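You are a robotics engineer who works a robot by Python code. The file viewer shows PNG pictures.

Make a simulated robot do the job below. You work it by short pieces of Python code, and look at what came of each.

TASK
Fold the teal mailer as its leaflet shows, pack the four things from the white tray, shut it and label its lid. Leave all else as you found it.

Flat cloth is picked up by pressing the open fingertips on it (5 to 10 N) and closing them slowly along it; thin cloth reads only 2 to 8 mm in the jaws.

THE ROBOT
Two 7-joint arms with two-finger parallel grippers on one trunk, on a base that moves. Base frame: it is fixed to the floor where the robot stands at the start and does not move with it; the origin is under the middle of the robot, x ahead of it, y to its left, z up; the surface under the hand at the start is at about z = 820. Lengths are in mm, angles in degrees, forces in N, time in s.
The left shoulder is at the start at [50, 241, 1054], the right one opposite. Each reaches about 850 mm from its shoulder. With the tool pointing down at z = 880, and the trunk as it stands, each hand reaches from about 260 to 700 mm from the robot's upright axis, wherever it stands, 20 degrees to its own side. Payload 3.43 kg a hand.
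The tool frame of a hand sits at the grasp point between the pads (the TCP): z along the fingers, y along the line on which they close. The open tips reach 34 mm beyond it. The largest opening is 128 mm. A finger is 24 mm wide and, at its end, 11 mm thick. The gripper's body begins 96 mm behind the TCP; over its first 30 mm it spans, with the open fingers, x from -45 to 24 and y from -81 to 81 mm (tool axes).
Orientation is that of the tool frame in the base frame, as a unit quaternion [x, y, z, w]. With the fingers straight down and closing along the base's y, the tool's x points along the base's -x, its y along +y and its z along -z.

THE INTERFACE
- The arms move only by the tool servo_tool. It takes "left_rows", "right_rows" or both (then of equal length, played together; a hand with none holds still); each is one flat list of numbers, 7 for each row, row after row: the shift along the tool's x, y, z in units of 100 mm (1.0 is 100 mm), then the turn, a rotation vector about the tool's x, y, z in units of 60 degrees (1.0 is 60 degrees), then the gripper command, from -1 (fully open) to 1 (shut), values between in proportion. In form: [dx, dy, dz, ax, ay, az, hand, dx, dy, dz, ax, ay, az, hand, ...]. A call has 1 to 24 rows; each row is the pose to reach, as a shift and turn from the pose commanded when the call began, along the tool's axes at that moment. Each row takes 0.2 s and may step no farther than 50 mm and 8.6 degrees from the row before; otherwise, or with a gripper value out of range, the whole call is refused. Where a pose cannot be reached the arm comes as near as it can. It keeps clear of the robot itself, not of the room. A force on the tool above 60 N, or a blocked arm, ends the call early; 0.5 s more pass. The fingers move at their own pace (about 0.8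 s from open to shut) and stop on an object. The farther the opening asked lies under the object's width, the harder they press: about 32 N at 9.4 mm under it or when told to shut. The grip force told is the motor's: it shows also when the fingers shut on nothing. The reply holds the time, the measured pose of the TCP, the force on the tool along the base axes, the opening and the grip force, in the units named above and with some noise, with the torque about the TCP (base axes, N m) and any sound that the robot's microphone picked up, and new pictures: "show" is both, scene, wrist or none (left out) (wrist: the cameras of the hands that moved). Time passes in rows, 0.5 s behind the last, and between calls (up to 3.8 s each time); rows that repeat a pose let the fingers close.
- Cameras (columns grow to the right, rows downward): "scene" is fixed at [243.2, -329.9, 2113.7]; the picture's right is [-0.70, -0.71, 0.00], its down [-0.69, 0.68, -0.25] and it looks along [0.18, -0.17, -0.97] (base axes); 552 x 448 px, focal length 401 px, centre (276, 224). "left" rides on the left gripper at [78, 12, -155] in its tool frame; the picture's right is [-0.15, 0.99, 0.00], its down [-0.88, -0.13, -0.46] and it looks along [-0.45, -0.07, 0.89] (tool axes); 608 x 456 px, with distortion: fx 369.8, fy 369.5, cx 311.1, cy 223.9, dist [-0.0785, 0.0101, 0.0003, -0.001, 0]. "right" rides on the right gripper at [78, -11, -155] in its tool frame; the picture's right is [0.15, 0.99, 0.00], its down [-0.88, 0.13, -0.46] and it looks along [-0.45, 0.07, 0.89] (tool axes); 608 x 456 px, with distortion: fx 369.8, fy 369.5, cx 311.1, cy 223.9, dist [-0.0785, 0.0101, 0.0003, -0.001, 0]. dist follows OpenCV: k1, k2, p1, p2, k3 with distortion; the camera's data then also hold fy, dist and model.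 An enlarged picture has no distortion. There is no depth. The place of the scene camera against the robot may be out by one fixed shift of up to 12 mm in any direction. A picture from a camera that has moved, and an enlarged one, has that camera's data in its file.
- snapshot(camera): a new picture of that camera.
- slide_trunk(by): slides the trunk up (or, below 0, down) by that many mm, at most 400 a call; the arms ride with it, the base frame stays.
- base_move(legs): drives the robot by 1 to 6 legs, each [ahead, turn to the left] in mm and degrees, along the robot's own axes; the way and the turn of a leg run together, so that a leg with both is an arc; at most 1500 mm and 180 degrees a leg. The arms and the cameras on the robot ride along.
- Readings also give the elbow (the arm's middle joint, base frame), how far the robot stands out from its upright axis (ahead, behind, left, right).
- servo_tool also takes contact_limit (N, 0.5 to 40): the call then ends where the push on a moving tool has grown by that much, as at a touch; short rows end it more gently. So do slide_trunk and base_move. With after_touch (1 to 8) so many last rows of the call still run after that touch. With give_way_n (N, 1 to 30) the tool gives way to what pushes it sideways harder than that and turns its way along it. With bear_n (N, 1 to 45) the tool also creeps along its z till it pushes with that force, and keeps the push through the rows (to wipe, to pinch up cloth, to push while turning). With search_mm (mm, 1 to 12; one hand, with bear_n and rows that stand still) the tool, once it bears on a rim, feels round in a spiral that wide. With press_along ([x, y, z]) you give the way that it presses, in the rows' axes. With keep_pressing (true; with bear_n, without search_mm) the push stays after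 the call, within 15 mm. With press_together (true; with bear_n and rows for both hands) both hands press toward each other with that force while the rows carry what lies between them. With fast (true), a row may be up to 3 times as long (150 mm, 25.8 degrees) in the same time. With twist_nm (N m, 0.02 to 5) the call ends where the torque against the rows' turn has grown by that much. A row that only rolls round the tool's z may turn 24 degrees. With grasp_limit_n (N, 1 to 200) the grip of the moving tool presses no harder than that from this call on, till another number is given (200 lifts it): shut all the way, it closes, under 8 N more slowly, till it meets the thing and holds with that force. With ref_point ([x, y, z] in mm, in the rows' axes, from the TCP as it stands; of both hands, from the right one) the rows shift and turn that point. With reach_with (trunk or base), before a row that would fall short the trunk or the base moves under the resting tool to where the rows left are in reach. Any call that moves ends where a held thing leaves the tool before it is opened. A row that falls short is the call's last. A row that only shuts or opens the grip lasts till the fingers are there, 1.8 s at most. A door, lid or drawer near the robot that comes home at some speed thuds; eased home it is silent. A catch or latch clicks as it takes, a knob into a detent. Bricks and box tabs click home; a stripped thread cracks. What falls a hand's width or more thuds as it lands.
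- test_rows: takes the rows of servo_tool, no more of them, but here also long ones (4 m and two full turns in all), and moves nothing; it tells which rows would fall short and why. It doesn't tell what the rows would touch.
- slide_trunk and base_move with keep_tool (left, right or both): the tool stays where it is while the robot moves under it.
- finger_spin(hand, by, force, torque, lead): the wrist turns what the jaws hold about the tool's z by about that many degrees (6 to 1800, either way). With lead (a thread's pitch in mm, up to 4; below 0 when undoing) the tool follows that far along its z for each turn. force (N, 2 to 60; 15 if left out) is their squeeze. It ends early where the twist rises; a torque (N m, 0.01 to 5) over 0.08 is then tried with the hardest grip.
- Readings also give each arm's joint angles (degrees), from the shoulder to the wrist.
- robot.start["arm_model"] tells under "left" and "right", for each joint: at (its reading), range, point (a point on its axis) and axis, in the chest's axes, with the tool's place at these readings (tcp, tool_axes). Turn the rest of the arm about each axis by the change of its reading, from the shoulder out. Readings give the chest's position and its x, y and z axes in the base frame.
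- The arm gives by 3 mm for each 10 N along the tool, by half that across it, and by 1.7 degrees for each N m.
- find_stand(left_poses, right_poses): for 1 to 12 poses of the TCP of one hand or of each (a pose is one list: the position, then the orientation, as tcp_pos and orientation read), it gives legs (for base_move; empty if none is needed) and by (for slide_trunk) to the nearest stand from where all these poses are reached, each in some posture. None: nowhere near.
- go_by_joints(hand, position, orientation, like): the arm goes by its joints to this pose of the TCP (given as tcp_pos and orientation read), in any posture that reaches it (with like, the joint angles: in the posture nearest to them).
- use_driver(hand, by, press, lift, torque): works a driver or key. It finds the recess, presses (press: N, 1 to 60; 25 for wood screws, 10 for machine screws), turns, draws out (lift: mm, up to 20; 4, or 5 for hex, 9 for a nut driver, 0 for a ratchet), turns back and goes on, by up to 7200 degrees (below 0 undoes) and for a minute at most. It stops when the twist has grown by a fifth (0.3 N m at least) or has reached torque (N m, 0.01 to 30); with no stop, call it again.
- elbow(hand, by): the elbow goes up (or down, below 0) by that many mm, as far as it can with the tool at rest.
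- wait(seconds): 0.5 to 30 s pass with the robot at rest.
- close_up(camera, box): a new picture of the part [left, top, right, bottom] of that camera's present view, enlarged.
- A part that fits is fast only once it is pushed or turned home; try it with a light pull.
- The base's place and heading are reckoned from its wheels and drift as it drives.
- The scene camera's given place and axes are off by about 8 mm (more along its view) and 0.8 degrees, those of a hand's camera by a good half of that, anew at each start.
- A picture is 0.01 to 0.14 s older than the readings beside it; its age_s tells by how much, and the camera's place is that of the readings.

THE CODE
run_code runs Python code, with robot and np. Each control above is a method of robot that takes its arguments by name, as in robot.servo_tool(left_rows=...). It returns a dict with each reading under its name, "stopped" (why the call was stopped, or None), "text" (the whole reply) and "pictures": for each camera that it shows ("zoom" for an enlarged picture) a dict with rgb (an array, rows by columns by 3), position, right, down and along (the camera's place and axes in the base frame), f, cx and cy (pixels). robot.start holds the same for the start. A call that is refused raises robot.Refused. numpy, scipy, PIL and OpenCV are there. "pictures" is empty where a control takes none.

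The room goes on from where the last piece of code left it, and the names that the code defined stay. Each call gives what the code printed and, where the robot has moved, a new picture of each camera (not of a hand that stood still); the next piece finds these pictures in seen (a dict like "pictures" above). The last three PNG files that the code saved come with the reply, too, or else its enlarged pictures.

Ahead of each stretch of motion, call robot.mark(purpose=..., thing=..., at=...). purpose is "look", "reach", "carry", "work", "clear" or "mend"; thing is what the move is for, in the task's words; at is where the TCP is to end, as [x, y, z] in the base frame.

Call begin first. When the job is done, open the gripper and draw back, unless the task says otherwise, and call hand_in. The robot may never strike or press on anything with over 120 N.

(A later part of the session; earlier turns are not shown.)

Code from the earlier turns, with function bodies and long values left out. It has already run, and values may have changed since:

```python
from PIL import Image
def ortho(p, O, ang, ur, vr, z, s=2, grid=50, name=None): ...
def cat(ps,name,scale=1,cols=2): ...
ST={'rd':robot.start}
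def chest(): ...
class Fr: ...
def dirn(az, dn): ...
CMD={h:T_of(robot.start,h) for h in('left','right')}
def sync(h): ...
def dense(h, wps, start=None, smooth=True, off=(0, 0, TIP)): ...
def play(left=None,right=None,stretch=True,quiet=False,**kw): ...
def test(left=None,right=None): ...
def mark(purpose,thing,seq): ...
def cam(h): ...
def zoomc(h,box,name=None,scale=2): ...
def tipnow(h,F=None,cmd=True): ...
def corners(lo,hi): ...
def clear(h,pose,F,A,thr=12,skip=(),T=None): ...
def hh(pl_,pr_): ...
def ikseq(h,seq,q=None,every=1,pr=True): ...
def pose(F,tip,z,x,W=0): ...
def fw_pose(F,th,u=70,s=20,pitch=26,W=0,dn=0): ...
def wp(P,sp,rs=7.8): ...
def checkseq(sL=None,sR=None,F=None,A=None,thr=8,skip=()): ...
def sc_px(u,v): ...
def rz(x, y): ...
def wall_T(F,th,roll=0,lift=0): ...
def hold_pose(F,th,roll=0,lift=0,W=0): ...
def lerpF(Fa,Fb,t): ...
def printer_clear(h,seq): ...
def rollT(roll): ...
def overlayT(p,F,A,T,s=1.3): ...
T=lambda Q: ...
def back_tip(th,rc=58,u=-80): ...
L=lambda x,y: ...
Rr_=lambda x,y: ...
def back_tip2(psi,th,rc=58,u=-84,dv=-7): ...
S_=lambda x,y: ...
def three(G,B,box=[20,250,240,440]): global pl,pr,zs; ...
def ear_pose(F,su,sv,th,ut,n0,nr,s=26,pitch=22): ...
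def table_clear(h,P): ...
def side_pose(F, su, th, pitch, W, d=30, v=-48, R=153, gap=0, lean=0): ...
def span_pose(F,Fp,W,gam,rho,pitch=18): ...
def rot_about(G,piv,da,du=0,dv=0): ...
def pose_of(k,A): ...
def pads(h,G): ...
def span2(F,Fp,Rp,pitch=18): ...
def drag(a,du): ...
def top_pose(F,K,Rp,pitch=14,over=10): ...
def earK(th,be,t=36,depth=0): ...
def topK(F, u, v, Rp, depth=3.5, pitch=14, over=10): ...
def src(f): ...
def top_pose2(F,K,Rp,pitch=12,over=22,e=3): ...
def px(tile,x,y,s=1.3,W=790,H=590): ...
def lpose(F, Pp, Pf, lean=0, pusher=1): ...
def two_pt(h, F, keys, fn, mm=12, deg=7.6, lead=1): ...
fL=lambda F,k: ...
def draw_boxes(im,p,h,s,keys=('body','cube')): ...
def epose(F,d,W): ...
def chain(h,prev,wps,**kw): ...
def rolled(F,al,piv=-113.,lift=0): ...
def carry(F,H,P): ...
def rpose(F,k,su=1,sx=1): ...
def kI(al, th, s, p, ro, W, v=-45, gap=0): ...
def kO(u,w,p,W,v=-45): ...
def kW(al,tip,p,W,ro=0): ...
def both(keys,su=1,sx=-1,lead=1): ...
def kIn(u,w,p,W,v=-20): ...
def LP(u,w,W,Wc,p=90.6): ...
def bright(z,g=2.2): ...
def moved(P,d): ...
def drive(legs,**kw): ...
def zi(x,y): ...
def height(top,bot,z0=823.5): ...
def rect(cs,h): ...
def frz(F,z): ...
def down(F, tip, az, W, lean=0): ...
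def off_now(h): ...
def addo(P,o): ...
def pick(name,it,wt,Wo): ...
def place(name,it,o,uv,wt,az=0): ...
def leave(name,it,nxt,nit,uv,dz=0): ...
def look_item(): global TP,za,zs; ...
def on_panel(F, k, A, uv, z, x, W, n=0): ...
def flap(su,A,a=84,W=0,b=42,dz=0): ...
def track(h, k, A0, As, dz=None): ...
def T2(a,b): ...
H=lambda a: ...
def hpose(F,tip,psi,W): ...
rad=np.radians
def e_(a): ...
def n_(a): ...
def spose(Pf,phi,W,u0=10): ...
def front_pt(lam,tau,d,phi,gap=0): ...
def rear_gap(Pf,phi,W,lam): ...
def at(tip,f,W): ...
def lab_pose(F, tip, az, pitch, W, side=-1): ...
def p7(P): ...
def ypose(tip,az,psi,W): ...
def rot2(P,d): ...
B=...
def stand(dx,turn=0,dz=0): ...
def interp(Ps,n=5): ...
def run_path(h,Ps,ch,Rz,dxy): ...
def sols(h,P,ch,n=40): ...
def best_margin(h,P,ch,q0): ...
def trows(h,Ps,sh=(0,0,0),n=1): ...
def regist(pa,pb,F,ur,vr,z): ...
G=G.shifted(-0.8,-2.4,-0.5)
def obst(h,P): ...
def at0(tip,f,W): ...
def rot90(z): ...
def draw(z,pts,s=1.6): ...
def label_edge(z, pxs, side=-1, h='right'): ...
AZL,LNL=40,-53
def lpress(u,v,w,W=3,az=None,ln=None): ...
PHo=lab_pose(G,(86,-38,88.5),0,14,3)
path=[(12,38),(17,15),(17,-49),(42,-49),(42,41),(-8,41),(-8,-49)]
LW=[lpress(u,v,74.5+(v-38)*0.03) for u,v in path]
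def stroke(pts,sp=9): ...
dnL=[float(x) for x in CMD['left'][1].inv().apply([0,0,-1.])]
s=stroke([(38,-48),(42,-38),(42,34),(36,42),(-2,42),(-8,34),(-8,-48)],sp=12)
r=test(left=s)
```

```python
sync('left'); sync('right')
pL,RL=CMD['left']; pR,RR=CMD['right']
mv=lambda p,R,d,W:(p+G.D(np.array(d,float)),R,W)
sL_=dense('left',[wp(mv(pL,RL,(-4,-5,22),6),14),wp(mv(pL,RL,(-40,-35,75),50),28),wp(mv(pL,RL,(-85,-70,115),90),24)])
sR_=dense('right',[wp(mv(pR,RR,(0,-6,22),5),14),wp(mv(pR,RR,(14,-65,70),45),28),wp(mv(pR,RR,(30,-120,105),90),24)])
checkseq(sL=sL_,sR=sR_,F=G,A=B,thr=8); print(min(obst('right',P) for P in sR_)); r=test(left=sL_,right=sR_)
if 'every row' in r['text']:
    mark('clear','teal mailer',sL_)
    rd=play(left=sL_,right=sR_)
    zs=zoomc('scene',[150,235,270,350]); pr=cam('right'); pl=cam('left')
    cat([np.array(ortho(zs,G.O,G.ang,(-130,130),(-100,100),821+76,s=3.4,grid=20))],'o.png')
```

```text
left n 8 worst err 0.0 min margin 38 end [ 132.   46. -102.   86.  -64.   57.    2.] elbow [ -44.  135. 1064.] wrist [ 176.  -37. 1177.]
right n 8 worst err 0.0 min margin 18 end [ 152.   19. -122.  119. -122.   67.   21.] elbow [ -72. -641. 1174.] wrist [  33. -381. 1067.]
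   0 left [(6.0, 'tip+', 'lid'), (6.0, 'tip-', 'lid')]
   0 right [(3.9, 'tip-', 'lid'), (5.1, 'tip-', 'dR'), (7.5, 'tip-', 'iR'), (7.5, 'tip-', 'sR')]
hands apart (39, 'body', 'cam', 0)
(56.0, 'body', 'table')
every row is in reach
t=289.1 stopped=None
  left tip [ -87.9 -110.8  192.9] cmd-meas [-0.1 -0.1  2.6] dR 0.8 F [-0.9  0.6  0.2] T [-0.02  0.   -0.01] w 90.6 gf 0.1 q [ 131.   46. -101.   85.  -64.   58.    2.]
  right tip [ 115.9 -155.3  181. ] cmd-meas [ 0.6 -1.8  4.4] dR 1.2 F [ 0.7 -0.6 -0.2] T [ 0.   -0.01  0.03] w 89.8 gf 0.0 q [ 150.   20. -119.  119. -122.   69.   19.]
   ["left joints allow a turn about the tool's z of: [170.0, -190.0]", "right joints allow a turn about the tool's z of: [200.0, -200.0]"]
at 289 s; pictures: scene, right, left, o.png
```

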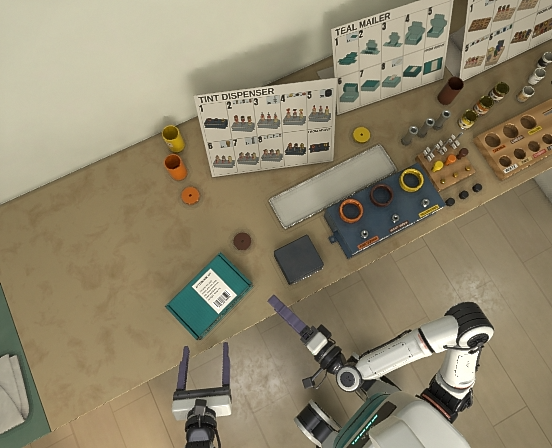

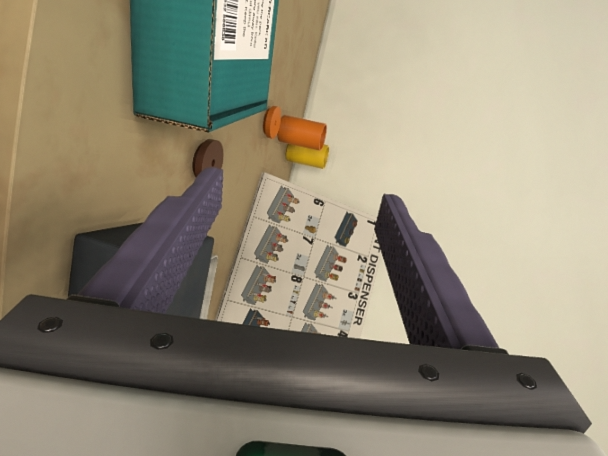

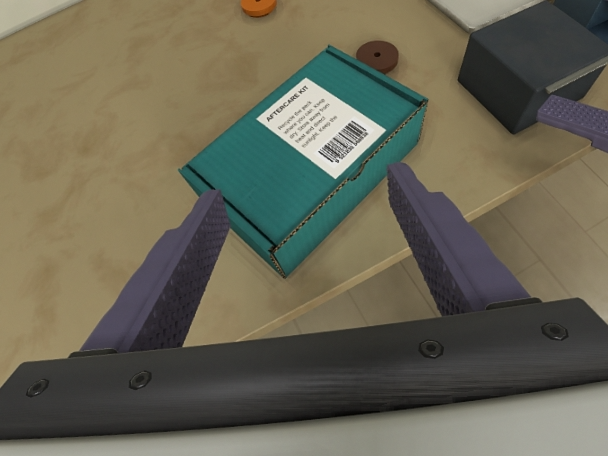

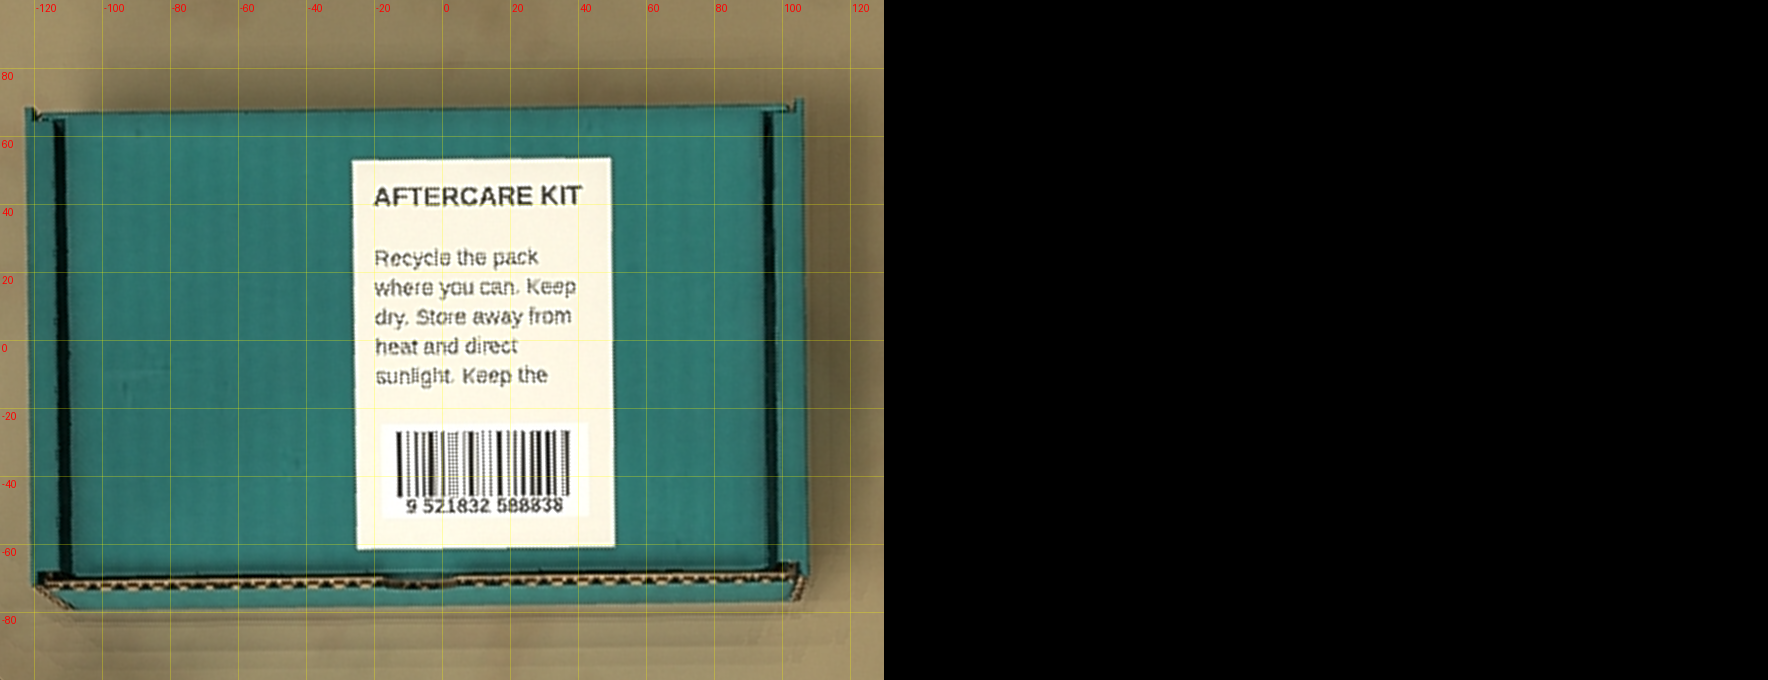

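```python
z=zoomc('left',[165,35,445,290]); z2=zoomc('right',[120,0,300,140])
ps=cam('scene'); s0=robot.start['pictures']['scene']
up=lambda p:np.array(Image.fromarray(np.asarray(p['rgb']).astype(np.uint8)).resize((938,762),Image.BICUBIC))
cat([up(s0),up(ps)],'cmp.png')
cat([np.array(Image.fromarray(np.asarray(z['rgb']).astype(np.uint8)).resize((1000,747),Image.BICUBIC)),np.ascontiguousarray(np.rot90(np.asarray(z2['rgb']).astype(np.uint8),1))],'box.png')
```

```text
at 289 s; pictures: cmp.png, box.png
```

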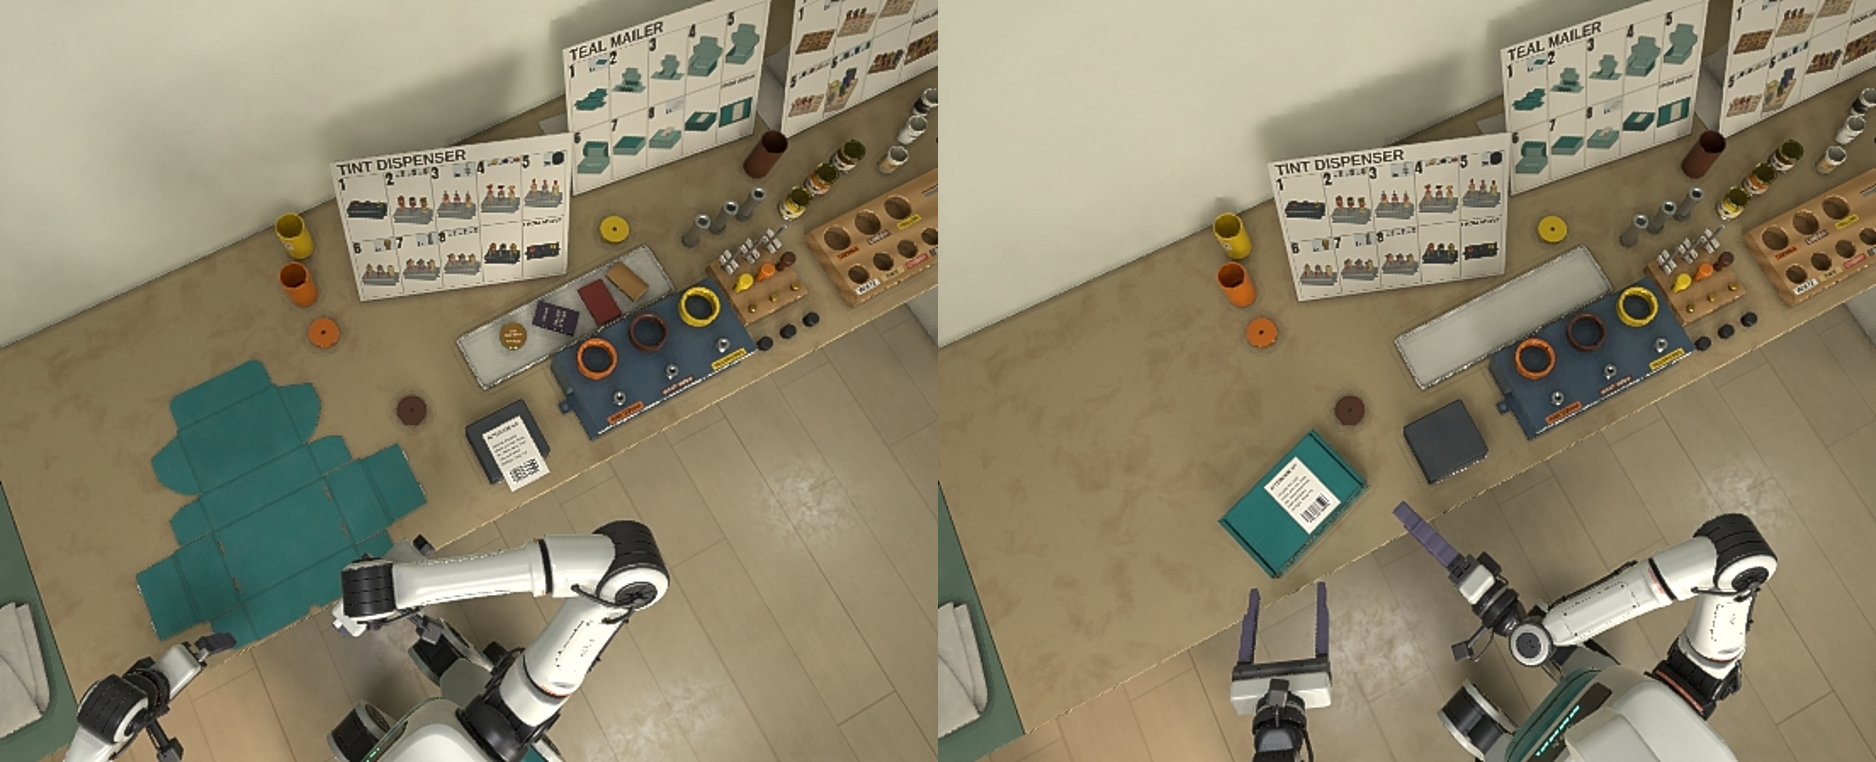

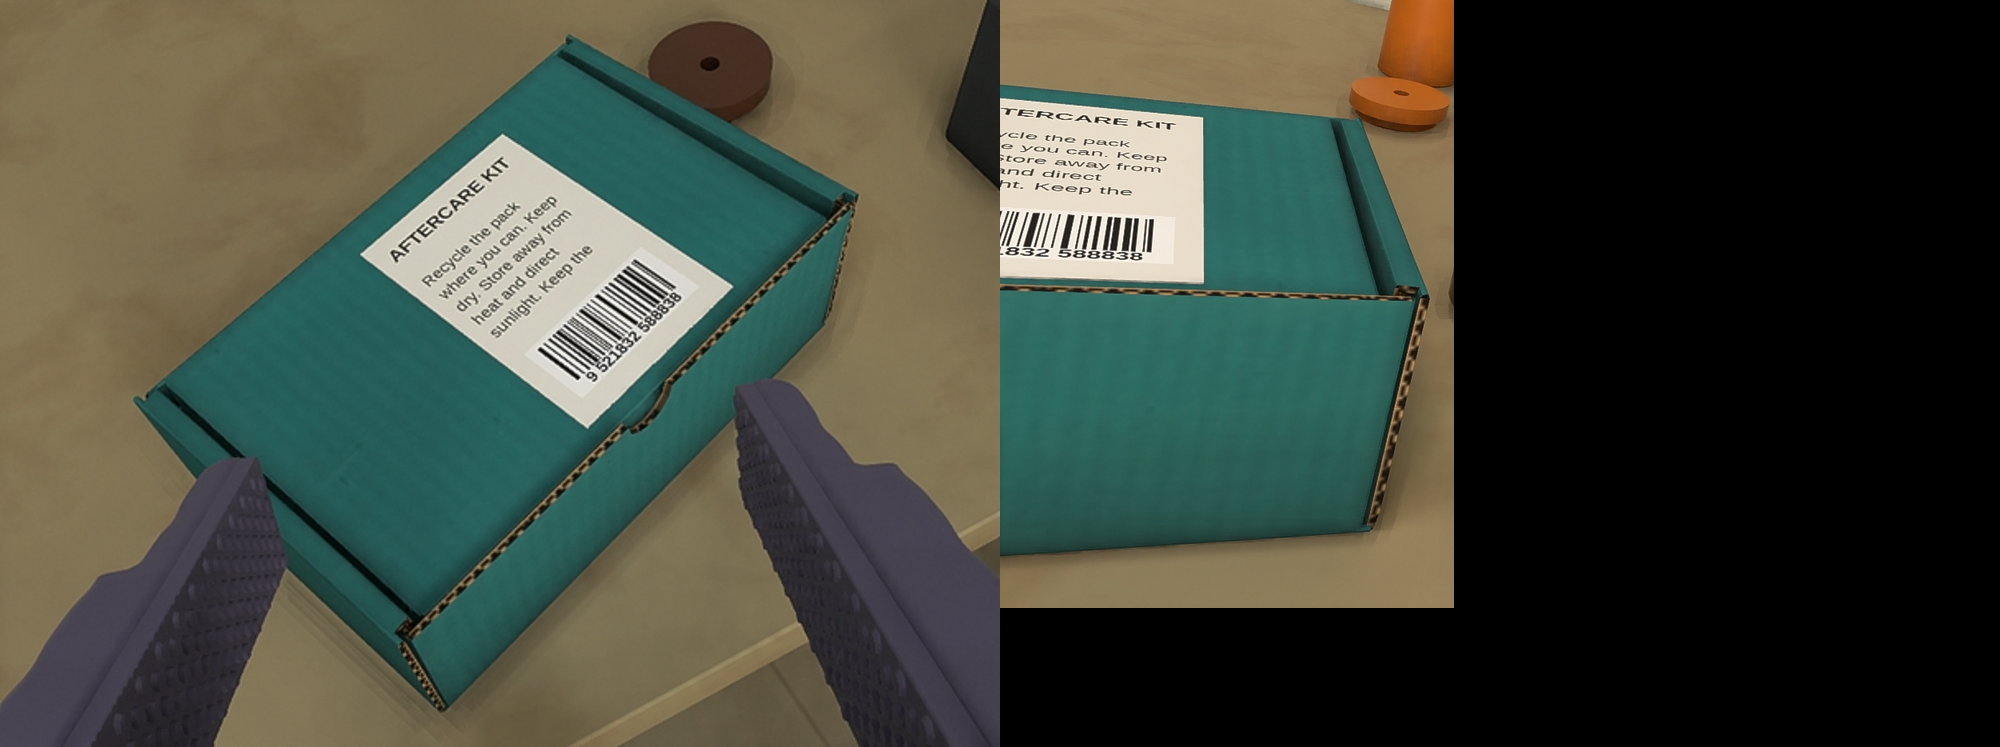

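Request:
hand_in()

```text
Handed in.
```

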